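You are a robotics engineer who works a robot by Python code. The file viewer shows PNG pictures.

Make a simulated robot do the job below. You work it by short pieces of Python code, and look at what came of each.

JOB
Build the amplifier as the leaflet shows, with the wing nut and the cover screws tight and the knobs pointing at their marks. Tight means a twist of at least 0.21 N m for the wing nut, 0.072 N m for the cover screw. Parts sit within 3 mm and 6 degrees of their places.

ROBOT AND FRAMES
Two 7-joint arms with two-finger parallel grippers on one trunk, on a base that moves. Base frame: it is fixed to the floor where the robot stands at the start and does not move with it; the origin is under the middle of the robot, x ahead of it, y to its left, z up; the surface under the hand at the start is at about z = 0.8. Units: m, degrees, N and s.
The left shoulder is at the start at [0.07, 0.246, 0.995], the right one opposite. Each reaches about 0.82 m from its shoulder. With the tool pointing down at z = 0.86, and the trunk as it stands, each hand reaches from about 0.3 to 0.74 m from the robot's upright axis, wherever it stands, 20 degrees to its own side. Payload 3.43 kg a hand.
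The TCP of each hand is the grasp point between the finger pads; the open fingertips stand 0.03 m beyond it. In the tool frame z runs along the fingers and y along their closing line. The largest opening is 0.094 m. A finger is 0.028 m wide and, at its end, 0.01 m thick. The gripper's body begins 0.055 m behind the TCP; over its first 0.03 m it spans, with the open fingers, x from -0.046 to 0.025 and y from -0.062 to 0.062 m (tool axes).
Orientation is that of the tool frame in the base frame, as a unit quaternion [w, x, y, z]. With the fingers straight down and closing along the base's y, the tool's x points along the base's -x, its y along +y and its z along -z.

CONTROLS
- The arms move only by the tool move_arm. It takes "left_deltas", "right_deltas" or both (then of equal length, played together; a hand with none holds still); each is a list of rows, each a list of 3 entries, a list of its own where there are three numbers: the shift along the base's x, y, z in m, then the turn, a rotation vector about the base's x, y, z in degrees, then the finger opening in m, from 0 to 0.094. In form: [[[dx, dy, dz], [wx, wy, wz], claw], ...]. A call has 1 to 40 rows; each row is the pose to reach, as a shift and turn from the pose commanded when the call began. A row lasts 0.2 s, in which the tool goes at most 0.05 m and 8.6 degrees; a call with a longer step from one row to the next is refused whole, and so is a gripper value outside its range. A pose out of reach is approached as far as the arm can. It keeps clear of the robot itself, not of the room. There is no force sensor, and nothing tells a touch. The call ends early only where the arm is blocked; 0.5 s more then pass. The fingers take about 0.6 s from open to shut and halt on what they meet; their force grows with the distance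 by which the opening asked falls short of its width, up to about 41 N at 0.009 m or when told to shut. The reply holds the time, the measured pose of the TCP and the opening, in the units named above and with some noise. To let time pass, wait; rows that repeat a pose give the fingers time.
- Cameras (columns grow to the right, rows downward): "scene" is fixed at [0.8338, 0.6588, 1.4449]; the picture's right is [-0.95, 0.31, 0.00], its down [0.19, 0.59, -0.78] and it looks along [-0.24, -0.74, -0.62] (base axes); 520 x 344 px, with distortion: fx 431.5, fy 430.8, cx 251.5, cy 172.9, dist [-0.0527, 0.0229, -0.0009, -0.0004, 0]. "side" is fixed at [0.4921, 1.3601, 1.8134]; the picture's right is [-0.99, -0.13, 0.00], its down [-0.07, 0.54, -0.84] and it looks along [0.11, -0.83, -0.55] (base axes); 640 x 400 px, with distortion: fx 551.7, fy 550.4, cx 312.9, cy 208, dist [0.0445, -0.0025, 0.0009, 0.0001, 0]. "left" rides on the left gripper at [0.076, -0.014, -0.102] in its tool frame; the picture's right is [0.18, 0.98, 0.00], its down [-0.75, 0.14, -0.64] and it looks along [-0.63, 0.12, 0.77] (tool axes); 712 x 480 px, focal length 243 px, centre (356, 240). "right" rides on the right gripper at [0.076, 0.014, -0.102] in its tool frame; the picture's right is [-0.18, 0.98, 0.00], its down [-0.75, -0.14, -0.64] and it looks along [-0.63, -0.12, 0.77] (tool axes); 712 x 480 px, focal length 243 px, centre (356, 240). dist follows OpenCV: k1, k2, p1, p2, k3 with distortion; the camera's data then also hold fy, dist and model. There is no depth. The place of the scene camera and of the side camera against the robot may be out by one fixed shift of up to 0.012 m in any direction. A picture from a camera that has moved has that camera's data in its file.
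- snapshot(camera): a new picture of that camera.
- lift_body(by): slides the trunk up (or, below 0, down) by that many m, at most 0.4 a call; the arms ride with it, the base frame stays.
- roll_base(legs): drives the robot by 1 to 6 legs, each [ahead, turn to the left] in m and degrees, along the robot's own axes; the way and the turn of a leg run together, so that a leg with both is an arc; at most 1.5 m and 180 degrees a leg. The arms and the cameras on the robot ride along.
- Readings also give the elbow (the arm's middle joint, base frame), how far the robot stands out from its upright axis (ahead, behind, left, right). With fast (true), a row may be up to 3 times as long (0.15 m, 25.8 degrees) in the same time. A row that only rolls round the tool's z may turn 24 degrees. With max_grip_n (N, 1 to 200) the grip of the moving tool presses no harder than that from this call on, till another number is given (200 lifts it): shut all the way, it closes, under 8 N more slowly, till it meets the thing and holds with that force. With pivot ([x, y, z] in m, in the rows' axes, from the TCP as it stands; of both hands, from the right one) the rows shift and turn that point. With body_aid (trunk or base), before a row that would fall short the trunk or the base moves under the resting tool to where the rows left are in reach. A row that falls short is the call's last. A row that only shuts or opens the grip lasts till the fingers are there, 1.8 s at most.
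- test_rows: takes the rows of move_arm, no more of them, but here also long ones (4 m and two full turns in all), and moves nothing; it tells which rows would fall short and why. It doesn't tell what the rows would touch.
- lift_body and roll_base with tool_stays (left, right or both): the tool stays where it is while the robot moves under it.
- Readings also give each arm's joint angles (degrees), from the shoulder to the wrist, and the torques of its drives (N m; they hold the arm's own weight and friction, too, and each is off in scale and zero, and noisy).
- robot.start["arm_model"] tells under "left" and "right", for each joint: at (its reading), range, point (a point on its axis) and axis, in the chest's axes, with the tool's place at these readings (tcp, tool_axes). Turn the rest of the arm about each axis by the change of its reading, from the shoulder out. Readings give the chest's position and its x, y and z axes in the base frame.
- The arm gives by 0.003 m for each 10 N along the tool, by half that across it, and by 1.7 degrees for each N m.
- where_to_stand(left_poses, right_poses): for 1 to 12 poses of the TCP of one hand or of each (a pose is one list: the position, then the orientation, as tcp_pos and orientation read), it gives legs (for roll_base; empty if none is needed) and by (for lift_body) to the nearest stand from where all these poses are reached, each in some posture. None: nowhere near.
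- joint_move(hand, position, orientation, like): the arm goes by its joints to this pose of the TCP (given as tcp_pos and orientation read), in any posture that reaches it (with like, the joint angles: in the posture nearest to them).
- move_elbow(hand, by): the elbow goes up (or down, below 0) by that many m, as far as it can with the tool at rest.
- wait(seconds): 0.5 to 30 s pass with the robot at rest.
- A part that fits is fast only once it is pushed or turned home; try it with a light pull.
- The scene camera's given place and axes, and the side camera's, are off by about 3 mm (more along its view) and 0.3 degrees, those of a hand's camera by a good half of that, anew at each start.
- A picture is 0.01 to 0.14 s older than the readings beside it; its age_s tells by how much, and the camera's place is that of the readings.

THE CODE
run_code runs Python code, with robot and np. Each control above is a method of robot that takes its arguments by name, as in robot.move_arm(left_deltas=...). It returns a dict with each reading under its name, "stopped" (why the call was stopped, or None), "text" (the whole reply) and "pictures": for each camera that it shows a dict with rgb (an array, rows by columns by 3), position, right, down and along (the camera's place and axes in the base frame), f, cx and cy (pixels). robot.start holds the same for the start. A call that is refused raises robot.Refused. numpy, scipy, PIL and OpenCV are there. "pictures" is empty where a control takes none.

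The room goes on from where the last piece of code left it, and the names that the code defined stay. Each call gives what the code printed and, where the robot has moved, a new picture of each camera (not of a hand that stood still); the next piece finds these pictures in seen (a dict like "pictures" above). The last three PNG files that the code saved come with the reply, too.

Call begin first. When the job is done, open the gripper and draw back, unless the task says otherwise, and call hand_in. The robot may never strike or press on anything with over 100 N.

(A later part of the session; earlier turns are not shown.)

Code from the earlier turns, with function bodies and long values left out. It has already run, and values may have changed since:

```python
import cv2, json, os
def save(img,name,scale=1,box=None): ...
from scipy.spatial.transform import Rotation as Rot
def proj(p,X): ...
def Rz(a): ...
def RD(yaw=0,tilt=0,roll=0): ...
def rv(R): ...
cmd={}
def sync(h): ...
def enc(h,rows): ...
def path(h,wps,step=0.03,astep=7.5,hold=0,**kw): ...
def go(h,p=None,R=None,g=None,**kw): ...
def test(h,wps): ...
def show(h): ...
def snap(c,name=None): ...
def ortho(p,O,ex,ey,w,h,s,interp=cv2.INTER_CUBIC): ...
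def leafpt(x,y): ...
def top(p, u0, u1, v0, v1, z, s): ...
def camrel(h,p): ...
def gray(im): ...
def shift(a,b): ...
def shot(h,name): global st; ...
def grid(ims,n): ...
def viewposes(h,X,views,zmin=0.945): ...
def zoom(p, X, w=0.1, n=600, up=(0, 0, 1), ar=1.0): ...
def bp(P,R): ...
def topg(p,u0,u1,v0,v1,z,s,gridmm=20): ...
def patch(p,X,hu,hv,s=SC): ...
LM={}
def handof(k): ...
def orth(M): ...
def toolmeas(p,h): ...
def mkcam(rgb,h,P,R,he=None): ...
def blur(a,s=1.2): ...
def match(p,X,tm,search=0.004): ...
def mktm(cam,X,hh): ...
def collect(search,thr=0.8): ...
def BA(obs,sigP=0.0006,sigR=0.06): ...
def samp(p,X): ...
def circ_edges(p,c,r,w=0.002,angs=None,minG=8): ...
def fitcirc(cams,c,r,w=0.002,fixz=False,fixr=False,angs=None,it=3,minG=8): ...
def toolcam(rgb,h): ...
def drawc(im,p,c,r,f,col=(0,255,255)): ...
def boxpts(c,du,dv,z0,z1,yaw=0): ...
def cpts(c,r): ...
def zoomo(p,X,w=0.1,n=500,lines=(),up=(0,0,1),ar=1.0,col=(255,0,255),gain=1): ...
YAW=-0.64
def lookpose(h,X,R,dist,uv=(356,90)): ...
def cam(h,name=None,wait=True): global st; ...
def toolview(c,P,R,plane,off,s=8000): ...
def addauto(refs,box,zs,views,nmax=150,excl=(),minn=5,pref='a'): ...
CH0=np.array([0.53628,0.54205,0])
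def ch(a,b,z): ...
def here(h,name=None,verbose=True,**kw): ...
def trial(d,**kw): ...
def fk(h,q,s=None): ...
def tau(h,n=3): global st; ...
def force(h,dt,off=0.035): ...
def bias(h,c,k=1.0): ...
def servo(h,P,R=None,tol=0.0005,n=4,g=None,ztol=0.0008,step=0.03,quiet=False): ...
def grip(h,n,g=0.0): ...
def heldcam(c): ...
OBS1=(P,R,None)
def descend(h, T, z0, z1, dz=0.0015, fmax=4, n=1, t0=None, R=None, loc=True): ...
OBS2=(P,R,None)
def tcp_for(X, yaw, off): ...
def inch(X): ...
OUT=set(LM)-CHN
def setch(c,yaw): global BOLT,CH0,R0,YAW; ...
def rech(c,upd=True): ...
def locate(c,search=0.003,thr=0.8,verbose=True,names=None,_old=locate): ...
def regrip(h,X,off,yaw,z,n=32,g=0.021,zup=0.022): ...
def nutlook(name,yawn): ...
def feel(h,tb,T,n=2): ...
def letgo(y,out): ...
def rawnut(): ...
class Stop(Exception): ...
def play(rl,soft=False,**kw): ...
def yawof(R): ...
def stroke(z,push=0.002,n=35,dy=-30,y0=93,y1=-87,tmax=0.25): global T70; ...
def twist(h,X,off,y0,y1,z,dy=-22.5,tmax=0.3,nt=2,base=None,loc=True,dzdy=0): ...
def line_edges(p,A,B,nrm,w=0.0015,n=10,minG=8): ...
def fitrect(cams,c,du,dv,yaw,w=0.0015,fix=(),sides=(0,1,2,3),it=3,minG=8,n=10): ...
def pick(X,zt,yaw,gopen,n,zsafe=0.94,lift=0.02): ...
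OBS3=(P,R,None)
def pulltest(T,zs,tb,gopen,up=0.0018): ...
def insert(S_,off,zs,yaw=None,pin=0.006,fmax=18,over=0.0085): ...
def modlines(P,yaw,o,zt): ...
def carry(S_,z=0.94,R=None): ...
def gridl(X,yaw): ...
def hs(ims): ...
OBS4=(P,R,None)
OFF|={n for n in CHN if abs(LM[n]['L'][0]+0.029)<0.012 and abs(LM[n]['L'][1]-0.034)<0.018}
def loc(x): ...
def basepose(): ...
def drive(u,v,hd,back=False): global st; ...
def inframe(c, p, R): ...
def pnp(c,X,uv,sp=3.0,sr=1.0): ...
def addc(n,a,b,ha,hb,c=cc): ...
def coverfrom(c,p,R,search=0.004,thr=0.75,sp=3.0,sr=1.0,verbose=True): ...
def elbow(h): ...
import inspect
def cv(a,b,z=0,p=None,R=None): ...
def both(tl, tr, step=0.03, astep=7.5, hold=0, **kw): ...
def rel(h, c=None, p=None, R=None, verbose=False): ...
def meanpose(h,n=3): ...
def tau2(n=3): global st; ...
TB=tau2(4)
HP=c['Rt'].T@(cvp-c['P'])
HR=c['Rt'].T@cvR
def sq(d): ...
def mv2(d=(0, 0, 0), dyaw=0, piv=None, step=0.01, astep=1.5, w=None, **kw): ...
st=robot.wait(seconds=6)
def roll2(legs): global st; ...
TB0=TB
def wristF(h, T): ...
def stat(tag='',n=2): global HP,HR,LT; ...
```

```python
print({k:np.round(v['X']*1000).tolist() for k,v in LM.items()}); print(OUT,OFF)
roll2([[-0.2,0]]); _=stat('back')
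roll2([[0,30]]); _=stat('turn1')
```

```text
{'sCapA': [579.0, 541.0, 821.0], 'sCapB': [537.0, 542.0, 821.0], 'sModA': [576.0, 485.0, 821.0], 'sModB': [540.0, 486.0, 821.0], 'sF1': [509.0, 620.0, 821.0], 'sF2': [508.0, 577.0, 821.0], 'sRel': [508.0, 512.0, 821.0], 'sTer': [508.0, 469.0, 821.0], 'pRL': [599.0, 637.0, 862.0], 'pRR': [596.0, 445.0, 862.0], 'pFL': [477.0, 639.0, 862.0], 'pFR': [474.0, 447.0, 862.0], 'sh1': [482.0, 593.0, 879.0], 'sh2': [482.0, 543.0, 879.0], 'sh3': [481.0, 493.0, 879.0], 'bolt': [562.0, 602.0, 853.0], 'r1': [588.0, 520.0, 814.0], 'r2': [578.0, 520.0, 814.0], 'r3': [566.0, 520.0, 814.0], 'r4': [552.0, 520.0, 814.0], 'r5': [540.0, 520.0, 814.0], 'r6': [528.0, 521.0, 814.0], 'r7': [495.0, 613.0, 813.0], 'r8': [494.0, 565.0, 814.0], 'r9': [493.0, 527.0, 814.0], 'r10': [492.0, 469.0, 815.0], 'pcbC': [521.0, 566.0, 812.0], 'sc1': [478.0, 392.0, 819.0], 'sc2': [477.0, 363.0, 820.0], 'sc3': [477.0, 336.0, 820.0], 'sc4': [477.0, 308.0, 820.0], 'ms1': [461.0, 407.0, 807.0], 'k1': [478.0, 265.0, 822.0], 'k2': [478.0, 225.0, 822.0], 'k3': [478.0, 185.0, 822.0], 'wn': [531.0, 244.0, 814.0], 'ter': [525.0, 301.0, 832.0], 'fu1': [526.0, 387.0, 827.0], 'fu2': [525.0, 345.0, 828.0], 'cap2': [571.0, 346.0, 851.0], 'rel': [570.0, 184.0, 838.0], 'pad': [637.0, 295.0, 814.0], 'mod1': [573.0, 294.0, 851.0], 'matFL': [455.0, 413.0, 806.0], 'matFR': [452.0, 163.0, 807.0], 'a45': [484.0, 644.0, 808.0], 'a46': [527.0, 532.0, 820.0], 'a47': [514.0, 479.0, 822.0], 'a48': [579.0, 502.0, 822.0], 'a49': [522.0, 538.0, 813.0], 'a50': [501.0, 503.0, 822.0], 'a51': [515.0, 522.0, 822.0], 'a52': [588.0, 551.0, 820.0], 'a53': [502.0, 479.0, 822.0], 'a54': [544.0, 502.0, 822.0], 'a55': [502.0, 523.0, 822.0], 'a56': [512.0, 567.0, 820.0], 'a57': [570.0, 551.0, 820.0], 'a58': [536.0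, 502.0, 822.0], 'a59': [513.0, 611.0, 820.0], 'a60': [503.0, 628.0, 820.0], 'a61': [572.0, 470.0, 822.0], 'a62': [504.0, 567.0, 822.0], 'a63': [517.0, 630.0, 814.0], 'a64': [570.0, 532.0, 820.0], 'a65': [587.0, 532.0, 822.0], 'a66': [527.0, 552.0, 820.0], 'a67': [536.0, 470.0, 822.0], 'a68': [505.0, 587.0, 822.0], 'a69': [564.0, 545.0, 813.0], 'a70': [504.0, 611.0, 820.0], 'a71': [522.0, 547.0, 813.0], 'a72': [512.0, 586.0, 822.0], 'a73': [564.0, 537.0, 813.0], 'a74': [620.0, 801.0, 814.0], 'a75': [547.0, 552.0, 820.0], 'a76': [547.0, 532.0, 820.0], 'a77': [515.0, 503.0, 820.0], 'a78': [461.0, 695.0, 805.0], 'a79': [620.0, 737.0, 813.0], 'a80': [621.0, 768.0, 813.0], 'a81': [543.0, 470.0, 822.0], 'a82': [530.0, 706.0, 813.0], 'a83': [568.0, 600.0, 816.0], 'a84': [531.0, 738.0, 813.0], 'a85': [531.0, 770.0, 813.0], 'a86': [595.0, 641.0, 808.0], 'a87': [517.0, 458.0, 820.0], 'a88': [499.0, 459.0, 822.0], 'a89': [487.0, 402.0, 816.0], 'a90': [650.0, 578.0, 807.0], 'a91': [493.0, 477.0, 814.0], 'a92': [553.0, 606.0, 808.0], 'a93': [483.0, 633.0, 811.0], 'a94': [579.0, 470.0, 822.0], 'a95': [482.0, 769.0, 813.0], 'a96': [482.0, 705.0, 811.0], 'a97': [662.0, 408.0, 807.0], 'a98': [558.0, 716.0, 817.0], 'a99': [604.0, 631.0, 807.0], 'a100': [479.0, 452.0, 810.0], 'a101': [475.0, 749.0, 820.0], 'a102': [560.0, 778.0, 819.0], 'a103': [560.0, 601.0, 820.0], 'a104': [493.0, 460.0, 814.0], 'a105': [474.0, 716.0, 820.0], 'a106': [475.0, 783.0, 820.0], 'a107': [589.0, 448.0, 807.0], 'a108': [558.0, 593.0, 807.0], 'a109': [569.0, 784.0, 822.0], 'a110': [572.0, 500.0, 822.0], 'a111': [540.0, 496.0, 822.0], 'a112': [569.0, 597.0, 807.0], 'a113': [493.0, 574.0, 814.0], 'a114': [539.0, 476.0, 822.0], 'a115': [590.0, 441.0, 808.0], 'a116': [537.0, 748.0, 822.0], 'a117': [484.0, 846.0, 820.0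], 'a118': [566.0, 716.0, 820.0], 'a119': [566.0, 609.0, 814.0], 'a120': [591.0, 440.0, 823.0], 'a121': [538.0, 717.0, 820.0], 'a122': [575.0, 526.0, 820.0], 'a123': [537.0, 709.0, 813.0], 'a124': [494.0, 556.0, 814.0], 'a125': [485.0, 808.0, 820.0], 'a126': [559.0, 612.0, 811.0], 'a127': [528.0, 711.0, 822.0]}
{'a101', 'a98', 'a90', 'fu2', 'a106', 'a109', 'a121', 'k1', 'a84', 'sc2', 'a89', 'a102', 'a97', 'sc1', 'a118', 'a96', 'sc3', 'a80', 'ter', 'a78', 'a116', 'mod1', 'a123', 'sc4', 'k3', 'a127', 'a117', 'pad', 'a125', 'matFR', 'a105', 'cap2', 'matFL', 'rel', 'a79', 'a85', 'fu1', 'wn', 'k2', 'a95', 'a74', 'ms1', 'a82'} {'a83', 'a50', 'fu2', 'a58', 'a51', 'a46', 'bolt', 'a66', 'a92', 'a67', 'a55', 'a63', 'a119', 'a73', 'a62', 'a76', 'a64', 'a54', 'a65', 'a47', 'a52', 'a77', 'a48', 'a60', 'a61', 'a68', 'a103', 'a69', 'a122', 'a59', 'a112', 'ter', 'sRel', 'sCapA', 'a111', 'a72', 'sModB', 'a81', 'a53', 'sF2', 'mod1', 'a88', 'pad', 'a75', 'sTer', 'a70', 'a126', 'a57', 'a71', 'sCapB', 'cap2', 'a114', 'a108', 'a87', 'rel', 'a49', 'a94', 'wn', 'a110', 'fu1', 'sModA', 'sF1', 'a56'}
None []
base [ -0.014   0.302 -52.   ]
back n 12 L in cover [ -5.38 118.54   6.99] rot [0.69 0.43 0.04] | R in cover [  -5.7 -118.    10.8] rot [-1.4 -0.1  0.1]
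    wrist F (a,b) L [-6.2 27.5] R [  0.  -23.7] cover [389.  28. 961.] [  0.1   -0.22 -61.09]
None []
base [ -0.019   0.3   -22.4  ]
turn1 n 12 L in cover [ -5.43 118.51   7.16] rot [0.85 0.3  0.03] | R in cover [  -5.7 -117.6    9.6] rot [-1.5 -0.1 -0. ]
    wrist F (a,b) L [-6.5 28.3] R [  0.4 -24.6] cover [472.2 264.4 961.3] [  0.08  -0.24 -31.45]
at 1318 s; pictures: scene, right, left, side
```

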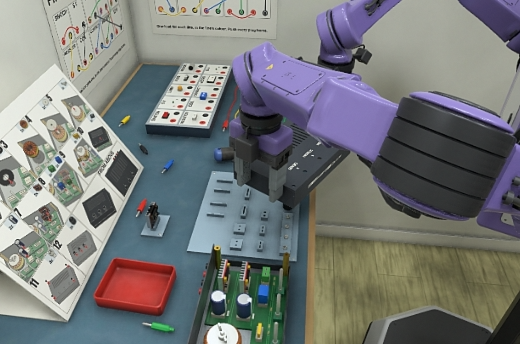

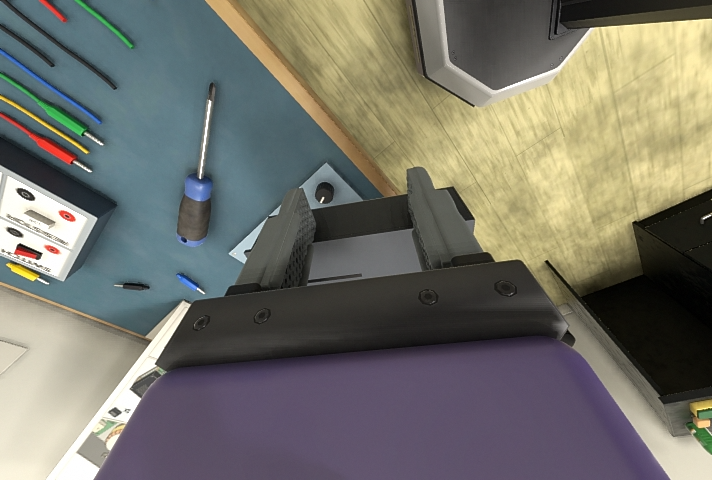

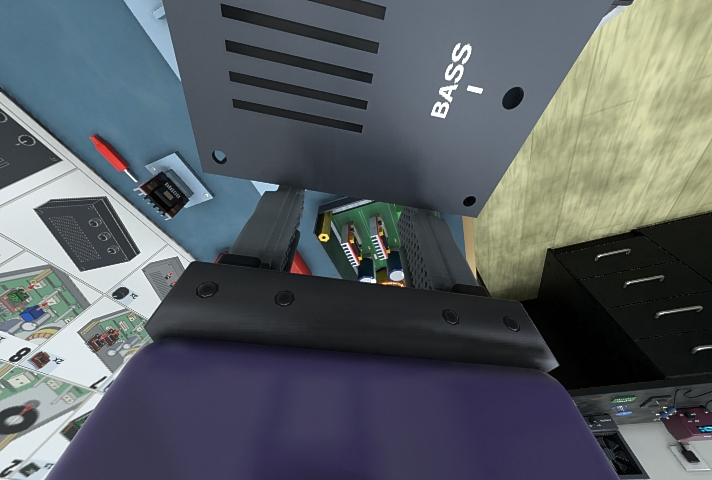

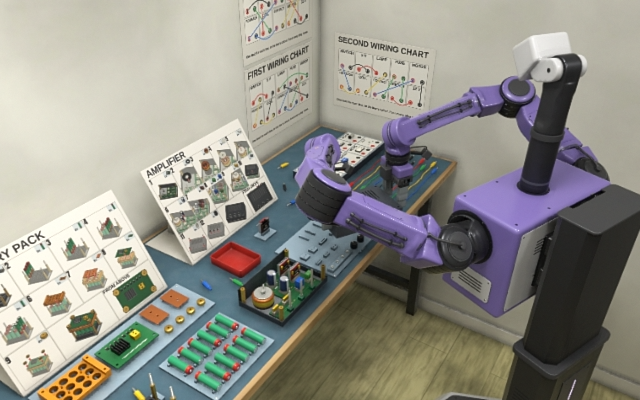

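```python
roll2([[0,36.3],[0.119,0],[0,-5.8]]); cl,cr,p_,R_=stat('there')
print(np.round((p_-CH0)*1000,1),YAW)
a=locate(cl); b=locate(cr)
```

```text
None []
base [0.096 0.332 9.1  ]
there n 12 L in cover [ -5.44 118.49   7.18] rot [0.85 0.27 0.03] | R in cover [  -5.  -119.9    9.9] rot [-1.4 -0.1 -0.1]
    wrist F (a,b) L [-6.8 28.4] R [  0.  -24.5] cover [536.2 554.2 960.8] [ 0.01 -0.14 -0.29]
[ -0.5  12.  960.8] -0.8940430865886537
locate n 9 / 9 med 0.15 corr [ 0.68 -0.36 -0.3  -0.16 -0.16 -0.23] sd [0.2  0.31 0.38]
locate n 5 / 8 med 0.35 corr [-0.51  0.49 -0.22  0.15  0.12 -0.02] sd [0.19 0.18 0.33]
at 1333 s; pictures: scene, right, left, side
```

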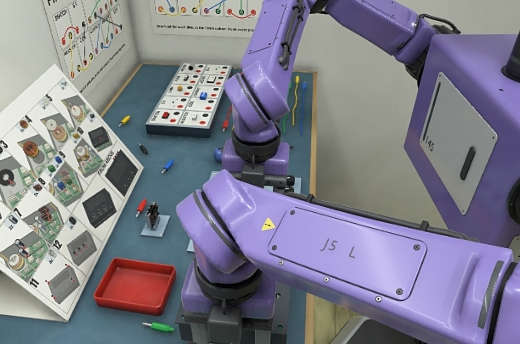

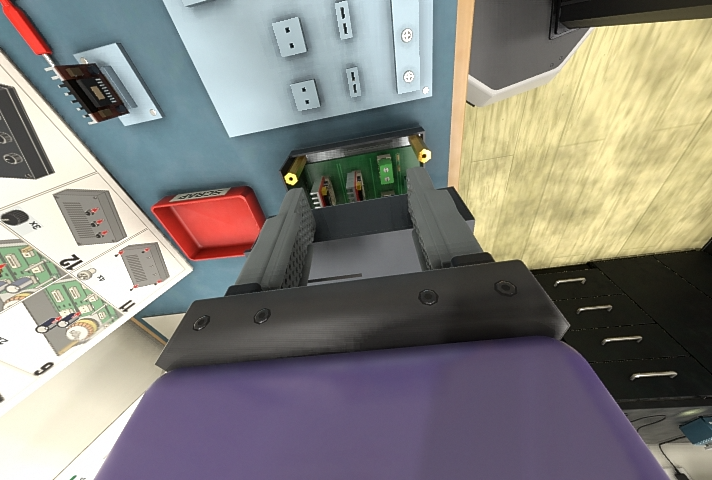

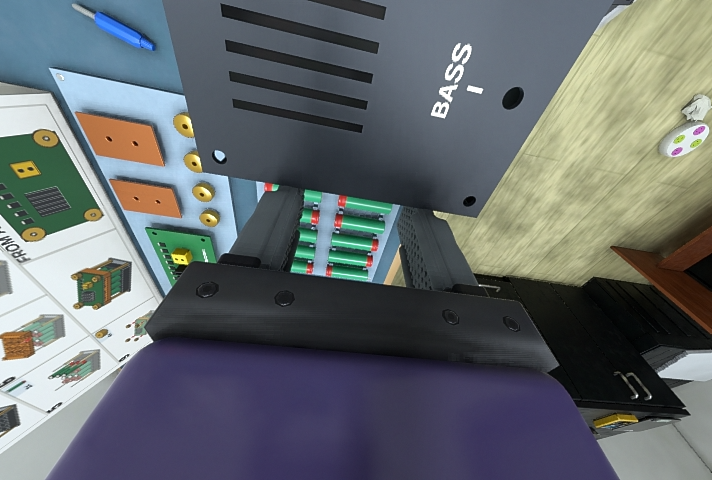

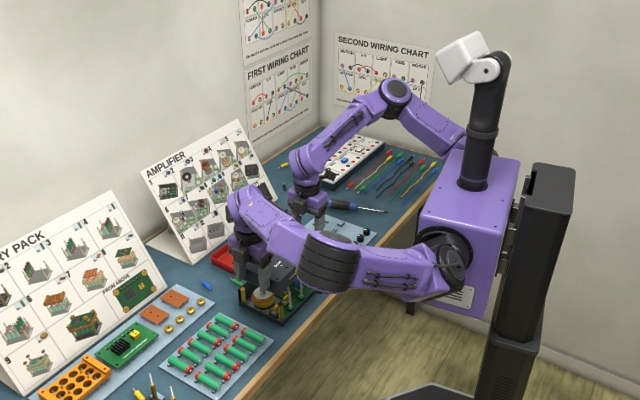

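```python
def covw(verbose=True):
    # cover pose in the bench frame through the located left camera; right camera located too
    global HP,HR
    cl=cam('left'); cr=cam('right',wait=False)
    a=locate(cl,verbose=False); b=locate(cr,verbose=False)
    p_,R_,k=coverfrom(a,a['P']+a['Rt']@HP,a['Rt']@HR,search=0.004,verbose=False)
    HP=a['Rt'].T@(p_-a['P']); HR=a['Rt'].T@R_
    e=R0c().T@(p_-CH0)*1000; er=rv(R_@R0c().T)
    if verbose: print('cover in chassis',np.round(e,2),'rot',np.round(er,2),'nL',a['n'],'nR',b['n'],'| L in cover',np.round(R_.T@(a['P']-p_)*1000,2),'R in cover',np.round(R_.T@(b['P']-p_)*1000,2),'R in chassis',np.round(R0c().T@(b['P']-CH0)*1000,2))
    return a,b,p_,R_
def R0c(): return Rz(YAW)
a,b,p_,R_=covw()
d=CH0+[0,0,0.925]-p_
mv2(d,w=rv(R0c()@R_.T)*[0,0,1],piv=(cmd['left'][0]+cmd['right'][0])/2,step=0.006)
a,b,p_,R_=covw()
d=CH0+[0,0,0.912]-p_
mv2(d,step=0.004)
a,b,p_,R_=covw()
def ovl(c,lines,col=(255,0,255),s=3,box=None,im=None):
    if im is None: im=cv2.resize(c['rgb'],None,fx=s,fy=s,interpolation=cv2.INTER_CUBIC); im=(255*(im/255.)**0.7).astype('u1')
    for Q in lines: cv2.polylines(im,[np.round(((proj(c,Q)+0.5)*s-0.5)*16).astype('i4')],False,col,1,cv2.LINE_AA,4)
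    return im
def covlines(p,R): return [p+Q@R.T for Q in boxpts([0,0],0.14,0.21,0,-0.039)]
def postlines(): return sum([cpts(ch(a_,b_,862.2),0.0019)+cpts(ch(a_,b_,862.2),0.0058) for a_ in(61,-61) for b_ in(96,-96)],[])
im=ovl(b,covlines(p_,R_)); im=ovl(b,postlines(),(0,255,255),im=im); save(im[300:850,700:1550],'a.png')
```

```text
cover in chassis [ -0.25  11.71 960.7 ] rot [ 0.08 -0.16  0.61] nL 9 nR 5 | L in cover [ -5.44 118.51   7.14] R in cover [  -6.06 -119.01    9.99] R in chassis [  -5.07 -107.37  970.51]
cover in chassis [  0.58  -0.15 925.38] rot [ 0.16 -0.06  0.22] nL 13 nR 3 | L in cover [ -5.44 118.52   7.16] R in cover [  -5.95 -118.78    9.66] R in chassis [  -4.92 -118.98  934.69]
cover in chassis [ -0.29   0.19 911.54] rot [ 0.37 -0.12 -0.  ] nL 12 nR 3 | L in cover [ -5.43 118.55   7.12] R in cover [  -6.18 -118.64   10.31] R in chassis [  -6.49 -118.52  921.07]
at 1338 s; pictures: scene, right, left, side, a.png
```

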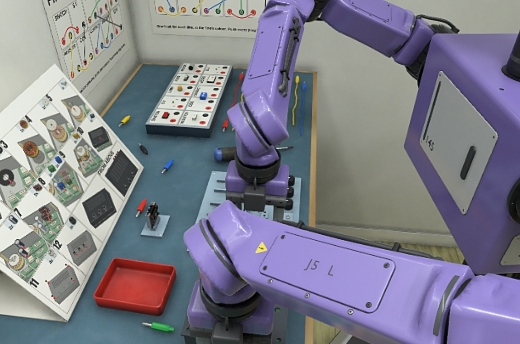

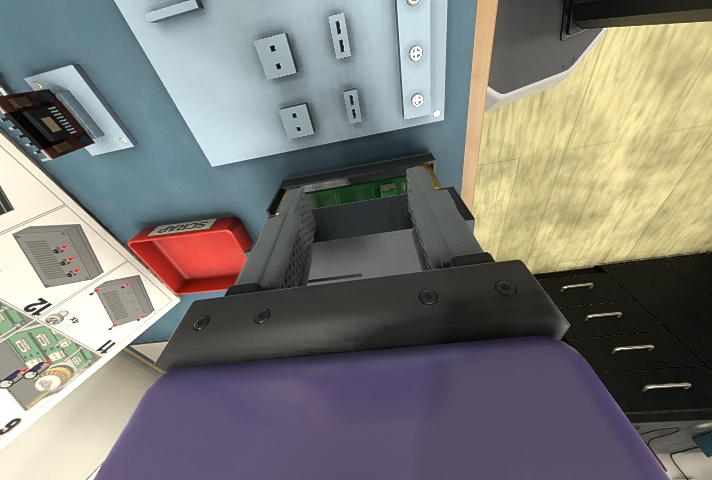

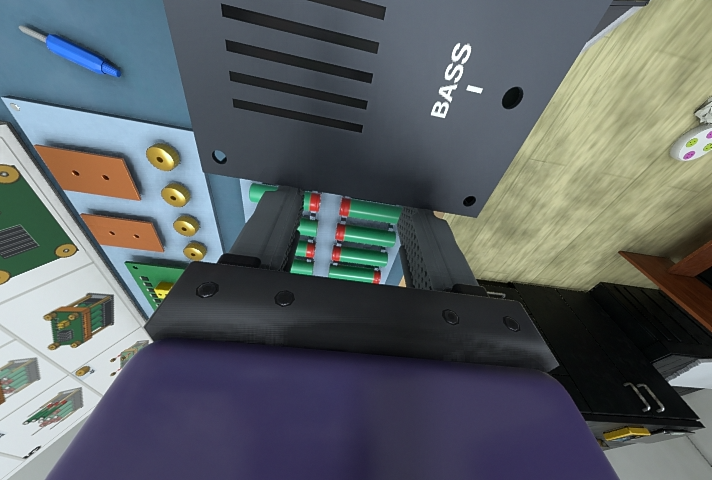

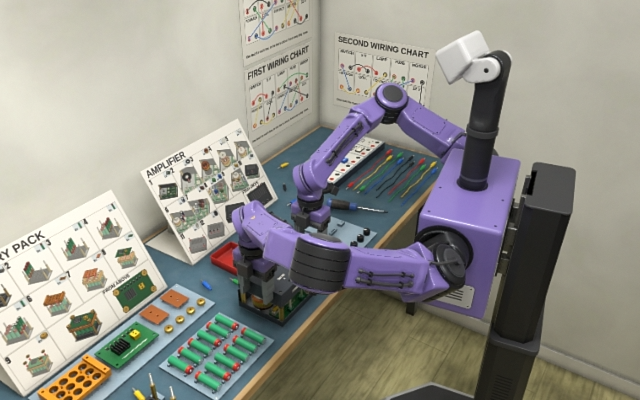

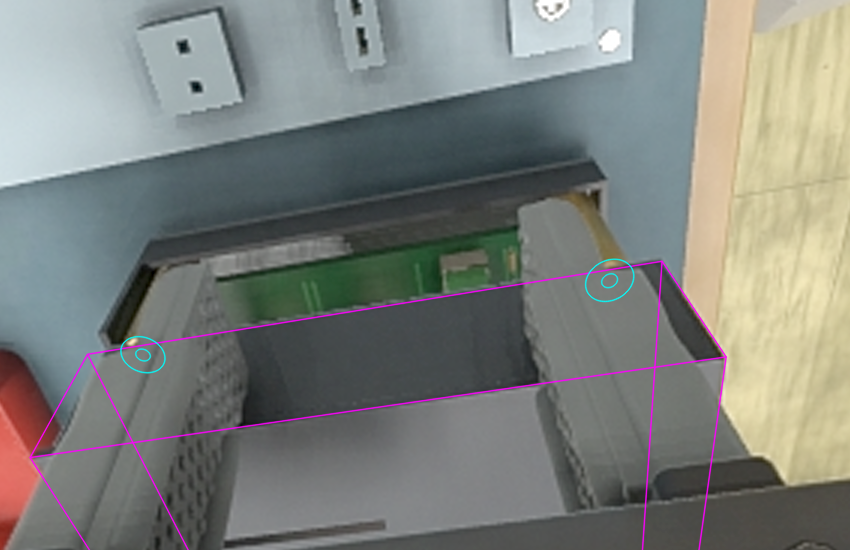

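```python
TB=tau2(4)
def step2(z,corr=True,tag=''):
    global a,b,p_,R_
    d=CH0+[0,0,z]-p_
    if not corr or np.linalg.norm(d[:2])<0.0006: d[:2]=0
    else: d[:2]*=0.7
    mv2(d,step=0.002)
    T=tau2(2); a,b,p_,R_=covw()
    FL=force('left',T['left']-TB['left'],0.015); FR=force('right',T['right']-TB['right'],0.015)
    print('     FL',np.round(FL,1),'FR',np.round(FR,1),'sum',np.round(FL[:3]+FR[:3],1))
    return FL[:3]+FR[:3]
for z in (0.907,0.9035):
    F=step2(z)
```

```text
cover in chassis [ -0.48   0.13 907.84] rot [ 0.41 -0.18  0.06] nL 12 nR 3 | L in cover [ -5.43 118.58   7.08] R in cover [  -5.93 -118.5     9.89] R in chassis [  -6.32 -118.44  916.87]
     FL [ 0.9 -0.7 -0.4 -0. ] FR [-0.2  0.6  0.1 -0. ] sum [ 0.7 -0.  -0.4]
cover in chassis [ -0.3    0.37 902.59] rot [ 0.5  -0.1   0.02] nL 12 nR 3 | L in cover [ -5.43 118.58   7.06] R in cover [  -6.39 -118.99   10.15] R in chassis [  -6.66 -118.7   911.7 ]
     FL [-0.3  1.6  0.1  0. ] FR [ 0.3 -1.6 -0.2  0. ] sum [-0.  -0.  -0.1]
at 1345 s; pictures: scene, right, left, side
```

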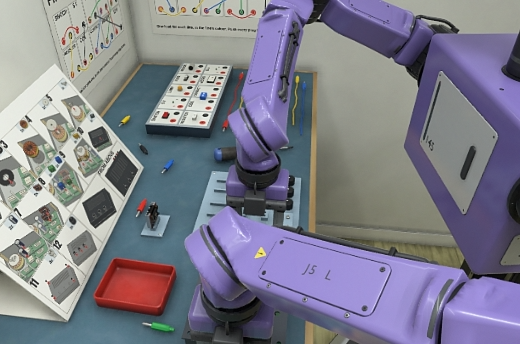

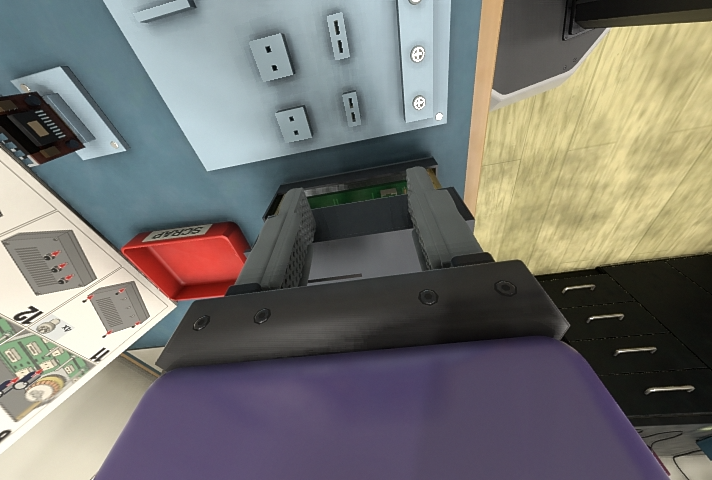

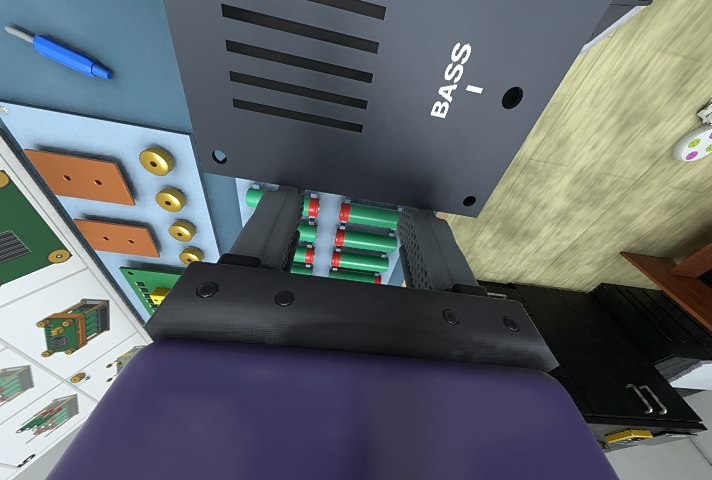

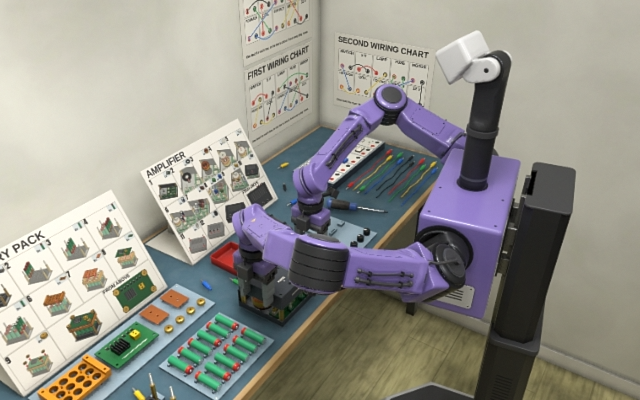

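```python
for z in (0.900,0.897,0.893,0.888,0.8835):
    F=step2(z)
    if F[2]>3 or np.linalg.norm(F[:2])>4: break
```

```text
cover in chassis [ -0.14   0.21 900.47] rot [ 0.39 -0.09  0.15] nL 11 nR 3 | L in cover [ -5.43 118.56   7.09] R in cover [  -6.66 -118.66    9.57] R in chassis [  -6.5  -118.53  909.22]
     FL [ 0.6  1.   0.  -0. ] FR [-0.3 -1.3 -0.5 -0. ] sum [ 0.3 -0.2 -0.5]
cover in chassis [  0.13  -0.6  896.84] rot [ 0.22 -0.07  0.12] nL 11 nR 3 | L in cover [ -5.44 118.54   7.12] R in cover [  -6.39 -118.7    10.03] R in chassis [  -6.03 -119.35  906.41]
     FL [ 0.9 -0.9 -0.3 -0.1] FR [-0.3  0.6 -0.1 -0.1] sum [ 0.6 -0.3 -0.5]
cover in chassis [ -0.8   -0.1  893.22] rot [-0.16 -0.13 -0.07] nL 11 nR 3 | L in cover [ -5.43 118.47   7.25] R in cover [  -6.53 -118.68    9.53] R in chassis [  -7.51 -118.75  903.05]
     FL [-0.6  0.8  0.8  0. ] FR [ 0.3 -1.2 -0.3  0.1] sum [-0.3 -0.4  0.5]
cover in chassis [ -0.77  -0.31 887.62] rot [ 0.08 -0.06 -0.18] nL 11 nR 2 | L in cover [ -5.44 118.51   7.17] R in cover [  -5.9  -118.81   10.43] R in chassis [  -7.07 -119.12  897.87]
     FL [ 0.3 -0.7 -0.4  0. ] FR [ 0.3  0.3 -0.2  0.1] sum [ 0.6 -0.4 -0.6]
cover in chassis [  0.94   0.08 883.91] rot [-0.1  -0.13  0.17] nL 10 nR 3 | L in cover [ -5.43 118.5    7.22] R in cover [  -6.66 -118.83    9.13] R in chassis [  -5.39 -118.75  893.23]
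     FL [ 0.3  1.2 -0.6 -0.1] FR [-0.5 -1.4 -0.5  0. ] sum [-0.2 -0.2 -1. ]
at 1357 s; pictures: scene, right, left, side
```

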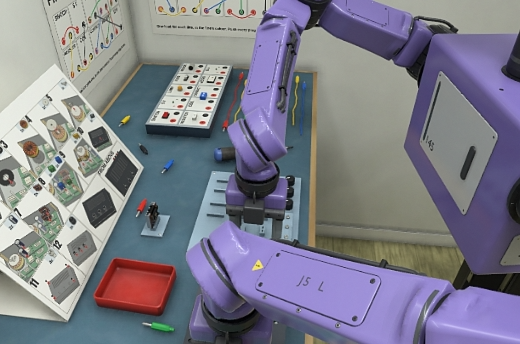

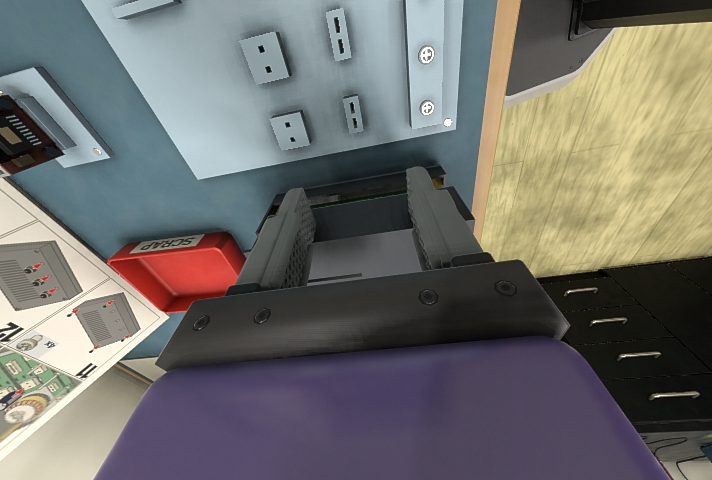

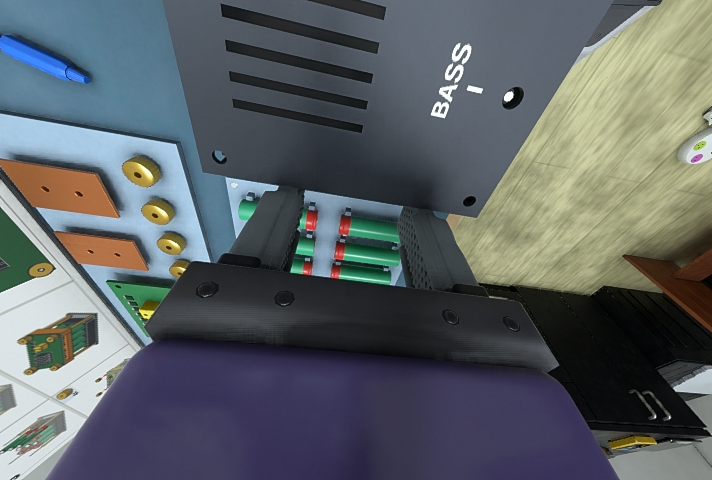

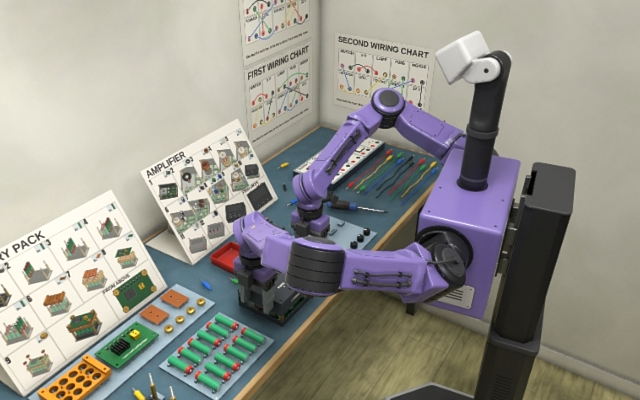

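```python
for z in (0.8815,0.879,0.876,0.872,0.868):
    F=step2(z)
    if F[2]>3 or np.linalg.norm(F[:2])>4: break
```

```text
cover in chassis [  0.07   0.26 880.89] rot [ 0.52 -0.17 -0.08] nL 10 nR 4 | L in cover [ -5.44 118.57   7.12] R in cover [  -6.2  -118.5    10.08] R in chassis [  -6.32 -118.32  889.86]
     FL [-1.2  3.6  0.8  0. ] FR [ 0.5 -3.1 -1.1  0.1] sum [-0.7  0.6 -0.4]
cover in chassis [ -0.26   0.32 879.79] rot [-0.05 -0.12 -0.13] nL 9 nR 3 | L in cover [ -5.44 118.49   7.23] R in cover [  -6.09 -118.54    9.65] R in chassis [  -6.64 -118.2   889.52]
     FL [-0.5  1.  -0.1  0. ] FR [ 0.3 -1.2 -0.5  0.1] sum [-0.2 -0.2 -0.5]
cover in chassis [ -0.29   0.32 876.06] rot [-0.03  0.12 -0.04] nL 7 nR 3 | L in cover [ -5.46 118.5    7.4 ] R in cover [  -6.43 -118.31    8.83] R in chassis [  -6.79 -117.98  884.96]
     FL [ 0.3  0.4 -0.  -0. ] FR [-0.1 -1.  -0.6  0.1] sum [ 0.2 -0.6 -0.6]
cover in chassis [ -0.54   0.76 871.55] rot [-0.21  0.14 -0.08] nL 8 nR 2 | L in cover [ -5.46 118.49   7.52] R in cover [  -6.51 -119.18    9.09] R in chassis [  -7.2  -118.38  881.11]
     FL [-0.2  0.  -0.3  0. ] FR [ 0.8 -0.4 -0.9  0.1] sum [ 0.6 -0.4 -1.2]
cover in chassis [ -0.09   0.36 867.9 ] rot [-0.04  0.07 -0.04] nL 8 nR 2 | L in cover [ -5.47 118.52   7.33] R in cover [  -6.24 -119.09    9.9 ] R in chassis [  -6.4  -118.72  877.88]
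     FL [ 0.2 -1.8 -0.3 -0. ] FR [ 0.3  1.2 -1.   0.1] sum [ 0.5 -0.6 -1.3]
at 1368 s; pictures: scene, right, left, side
```

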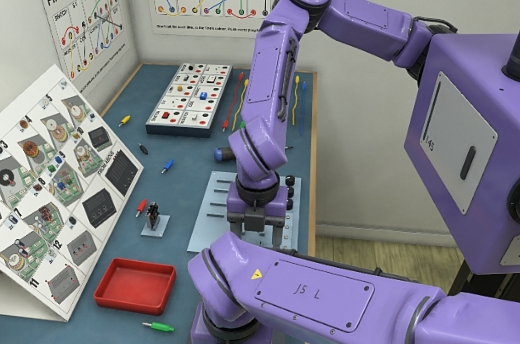

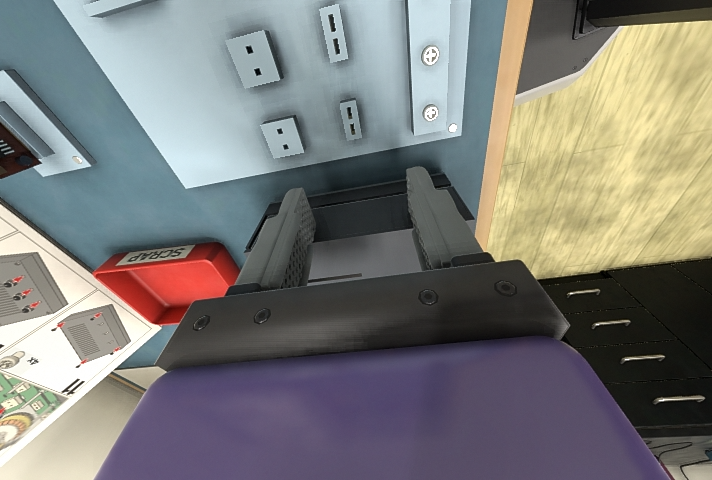

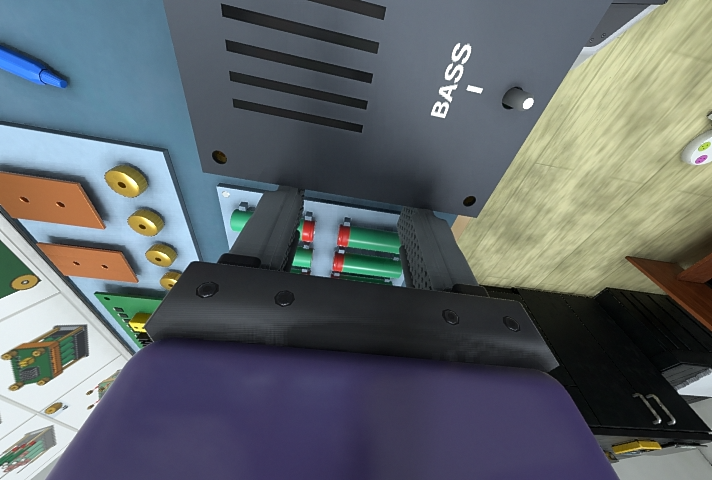

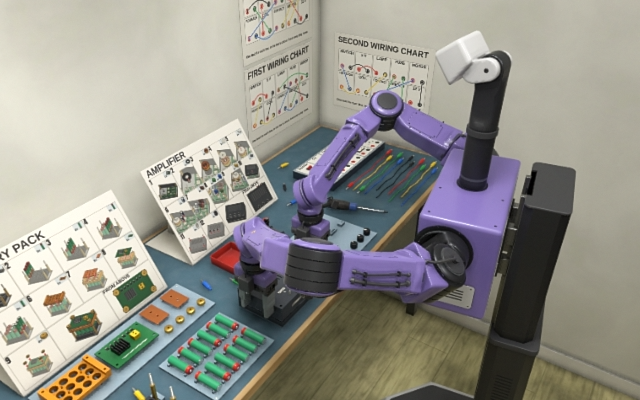

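```python
for z in (0.8655,0.8635,0.8625,0.8625):
    F=step2(z,corr=False)
    if F[2]>5 or np.linalg.norm(F[:2])>4: break
```

```text
cover in chassis [ -0.18   0.03 865.87] rot [0.05 0.12 0.1 ] nL 7 nR 2 | L in cover [ -5.49 118.52   7.2 ] R in cover [  -6.27 -118.75    9.57] R in chassis [  -6.22 -118.75  875.35]
     FL [ 1.1 -1.5  0.1 -0.1] FR [-0.4  1.  -0.8 -0. ] sum [ 0.7 -0.4 -0.7]
cover in chassis [  0.33   0.14 865.61] rot [0.03 0.09 0.12] nL 7 nR 3 | L in cover [ -5.44 118.53   7.03] R in cover [  -6.58 -118.63    9.65] R in chassis [  -5.98 -118.51  875.22]
     FL [-0.6  0.8  3.1 -0.1] FR [ 0.1 -1.1  5.1  0.1] sum [-0.4 -0.3  8.3]
at 1372 s; pictures: scene, side
```

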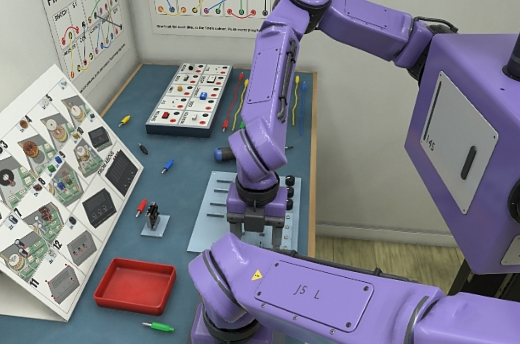

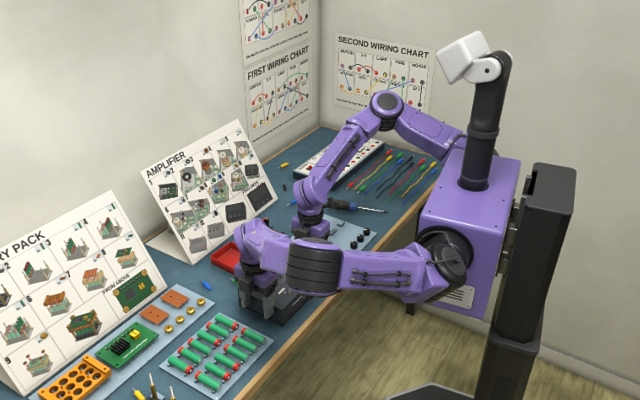

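```python
for i in range(2):
    F=step2(p_[2]-0.0015,corr=False)
    if F[2]>20: break
```

```text
cover in chassis [  0.36   0.1  865.65] rot [0.01 0.1  0.13] nL 7 nR 3 | L in cover [ -5.43 118.53   7.05] R in cover [  -6.59 -118.61    9.55] R in chassis [  -5.95 -118.52  875.21]
     FL [-1.1  0.8  3.9 -0.1] FR [ 0.  -1.   5.7  0. ] sum [-1.1 -0.2  9.7]
cover in chassis [  0.31   0.13 865.52] rot [0.09 0.06 0.11] nL 7 nR 3 | L in cover [ -5.44 118.54   6.97] R in cover [  -6.5  -118.76   10.02] R in chassis [  -5.96 -118.65  875.38]
     FL [ 1.4  1.6  6.4 -0.1] FR [ 0.1 -1.4  9.4  0.1] sum [ 1.6  0.2 15.8]
at 1376 s; pictures: scene, side
```

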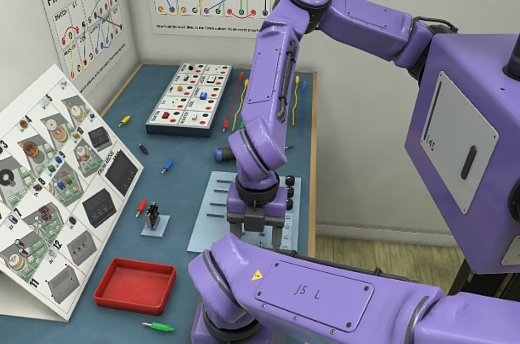

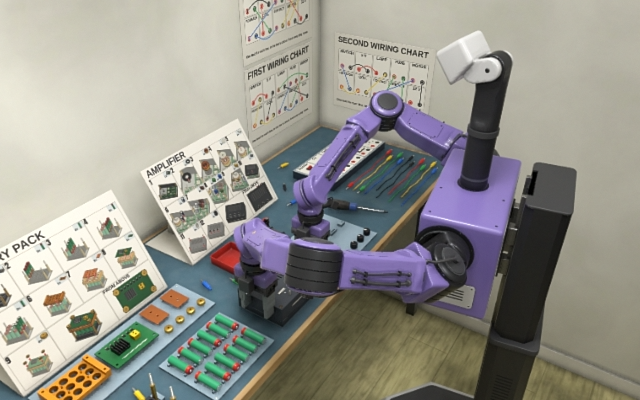

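```python
mv2([0,0,0.0035],step=0.002); a,b,p_,R_=covw()
def sq(d,step=0.03):
    e=cmd['left'][0]-cmd['right'][0]; e[2]=0; e/=np.linalg.norm(e)
    both((cmd['left'][0]-e*d,None,None),(cmd['right'][0]+e*d,None,None),step=step)
sq(-0.013,step=0.002); a,b,p_,R_=covw()
mv2([0,0,0.09],step=0.015); a,b,p_,R_=covw()
```

```text
cover in chassis [  0.58  -0.   865.59] rot [ 0.16 -0.    0.08] nL 8 nR 3 | L in cover [ -5.41 118.56   6.88] R in cover [  -6.63 -118.76   10.28] R in chassis [  -5.88 -118.8   875.54]
cover in chassis [  0.23   8.73 866.15] rot [-0.48 -0.04 -0.03] nL 7 nR 2 | L in cover [ -6.45 114.94   7.01] R in cover [  -7.55 -135.17    8.04] R in chassis [  -7.39 -126.37  875.31]
cover: few 0
cover in chassis [  1.5    9.25 955.8 ] rot [-0.44 -0.09 -0.01] nL 19 nR 4 | L in cover [ -6.45 114.94   7.01] R in cover [  -9.34 -135.21    9.97] R in chassis [  -7.89 -125.88  966.78]
at 1383 s; pictures: scene, right, left, side
```

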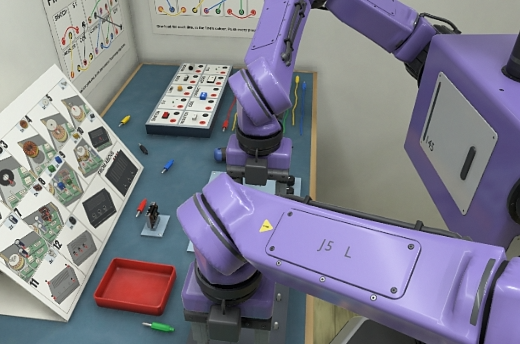

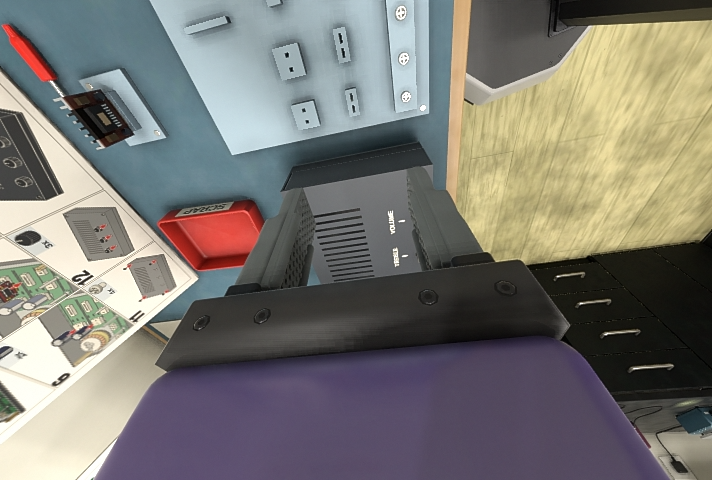

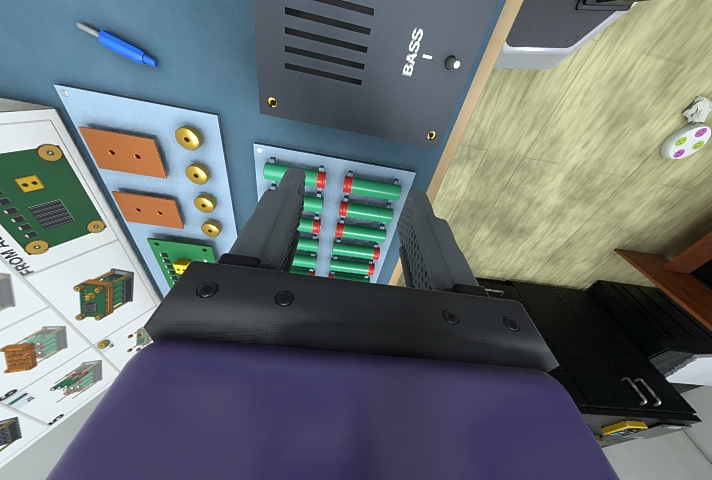

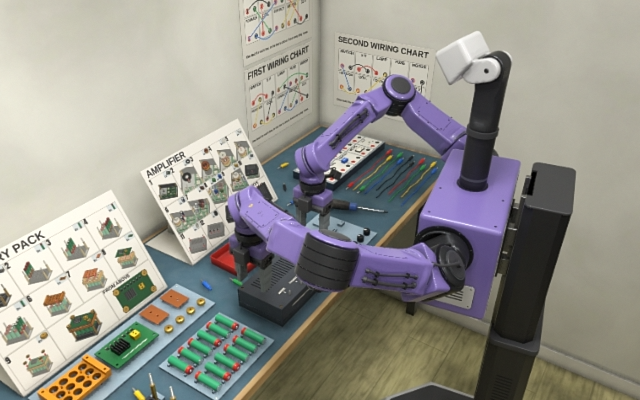

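```python
for h in ('left','right'):
    c=meanpose(h); bias(h,c)
a=locate(cam('left'),names=OUT); pc,Rc_,n=coverfrom(a,CH0+[0,0,0.865],R0c(),search=0.003)
print('in chassis',np.round(R0c().T@(pc-CH0)*1000,2))
print(OBS1,OBS2,OBS3,OBS4)
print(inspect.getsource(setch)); 
import types
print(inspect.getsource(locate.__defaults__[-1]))
go('left',[0.50,0.78,1.02],RD(30),0.094)
go('right',[0.54,0.42,0.97],RD(0),0.094)
print(elbow('left'),st['left_joint angles'],st['right_joint angles'])
```

```text
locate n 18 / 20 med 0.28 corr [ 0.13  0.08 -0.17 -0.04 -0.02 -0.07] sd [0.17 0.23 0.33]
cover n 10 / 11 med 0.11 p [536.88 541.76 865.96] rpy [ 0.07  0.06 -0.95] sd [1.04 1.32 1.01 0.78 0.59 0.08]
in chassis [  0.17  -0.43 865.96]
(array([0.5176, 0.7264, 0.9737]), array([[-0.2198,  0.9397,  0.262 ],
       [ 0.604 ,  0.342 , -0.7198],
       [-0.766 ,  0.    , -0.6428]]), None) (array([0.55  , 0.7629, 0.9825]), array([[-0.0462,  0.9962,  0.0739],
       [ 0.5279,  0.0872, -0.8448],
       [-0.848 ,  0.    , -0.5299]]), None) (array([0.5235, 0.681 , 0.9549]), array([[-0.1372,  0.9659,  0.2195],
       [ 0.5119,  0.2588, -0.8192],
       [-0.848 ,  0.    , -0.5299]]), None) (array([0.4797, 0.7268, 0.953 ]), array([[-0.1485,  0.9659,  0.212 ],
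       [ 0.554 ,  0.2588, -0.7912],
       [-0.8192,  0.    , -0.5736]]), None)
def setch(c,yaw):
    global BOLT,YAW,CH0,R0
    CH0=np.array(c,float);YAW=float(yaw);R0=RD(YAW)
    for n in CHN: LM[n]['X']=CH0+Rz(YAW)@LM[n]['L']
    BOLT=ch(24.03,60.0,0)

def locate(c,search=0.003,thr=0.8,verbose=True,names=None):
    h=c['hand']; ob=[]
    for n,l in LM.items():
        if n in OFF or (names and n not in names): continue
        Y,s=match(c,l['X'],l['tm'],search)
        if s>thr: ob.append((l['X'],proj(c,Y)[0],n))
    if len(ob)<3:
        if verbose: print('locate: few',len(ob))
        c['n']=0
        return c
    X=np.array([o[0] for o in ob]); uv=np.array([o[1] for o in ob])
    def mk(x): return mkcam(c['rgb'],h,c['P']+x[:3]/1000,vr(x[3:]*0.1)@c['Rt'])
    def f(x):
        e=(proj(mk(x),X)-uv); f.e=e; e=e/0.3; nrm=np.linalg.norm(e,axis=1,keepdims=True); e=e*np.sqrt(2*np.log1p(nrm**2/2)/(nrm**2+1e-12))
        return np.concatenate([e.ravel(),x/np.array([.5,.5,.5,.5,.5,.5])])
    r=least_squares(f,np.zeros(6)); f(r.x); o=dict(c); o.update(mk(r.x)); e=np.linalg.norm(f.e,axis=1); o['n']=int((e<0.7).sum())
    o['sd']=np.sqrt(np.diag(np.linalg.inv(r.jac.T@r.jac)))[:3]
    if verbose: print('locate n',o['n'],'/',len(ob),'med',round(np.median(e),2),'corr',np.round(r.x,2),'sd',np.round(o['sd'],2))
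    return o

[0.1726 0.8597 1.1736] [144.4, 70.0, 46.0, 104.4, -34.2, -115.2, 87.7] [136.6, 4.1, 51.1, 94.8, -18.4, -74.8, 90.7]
at 1392 s; pictures: scene, right, left, side
```

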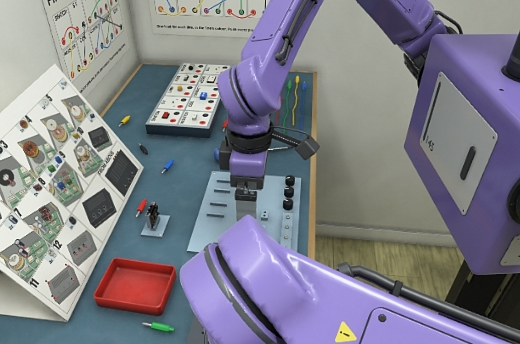

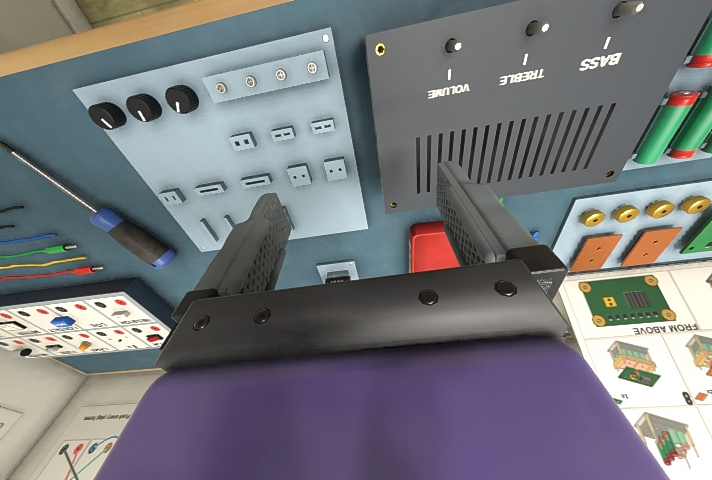

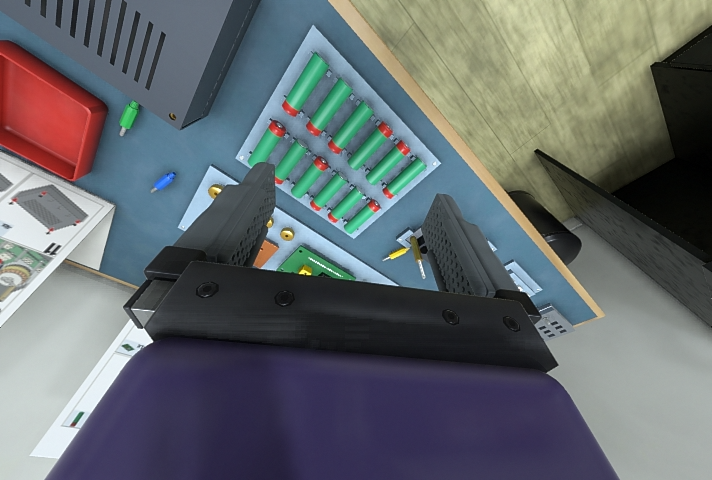

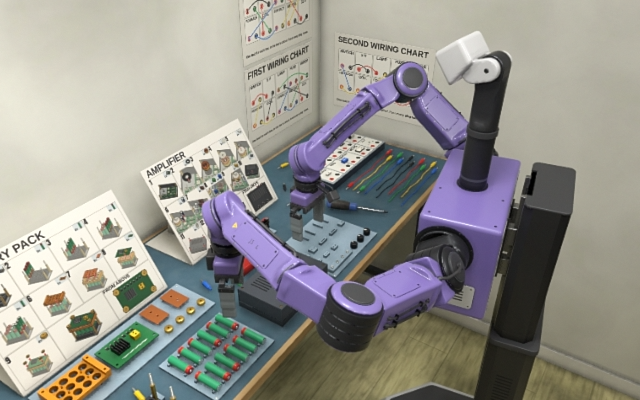

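```python
u0,v0,h0=basepose(); Q=Rz(h0); B=np.array([u0,v0,0])
both((B+Q@[0.40,0.30,1.03],RD(h0),0.094),(B+Q@[0.40,-0.15,1.03],RD(h0),0.094))
print(st['stands out'],elbow('left'),elbow('right'))
roll2([[0,-55],[-0.22,0]])
u0,v0,h0=basepose(); print(np.degrees(np.arctan2(0.60-v0,0.08-u0)),np.hypot(0.60-v0,0.08-u0))
```

```text
[0.452, 0.272, 0.591, 0.477] [0.1571 0.8638 1.1719] [ 0.3497 -0.0317  1.306 ]
None []
base [ -0.051   0.485 -45.5  ]
41.372871872195425 0.1744499532459063
at 1399 s; pictures: scene, right, left, side
```

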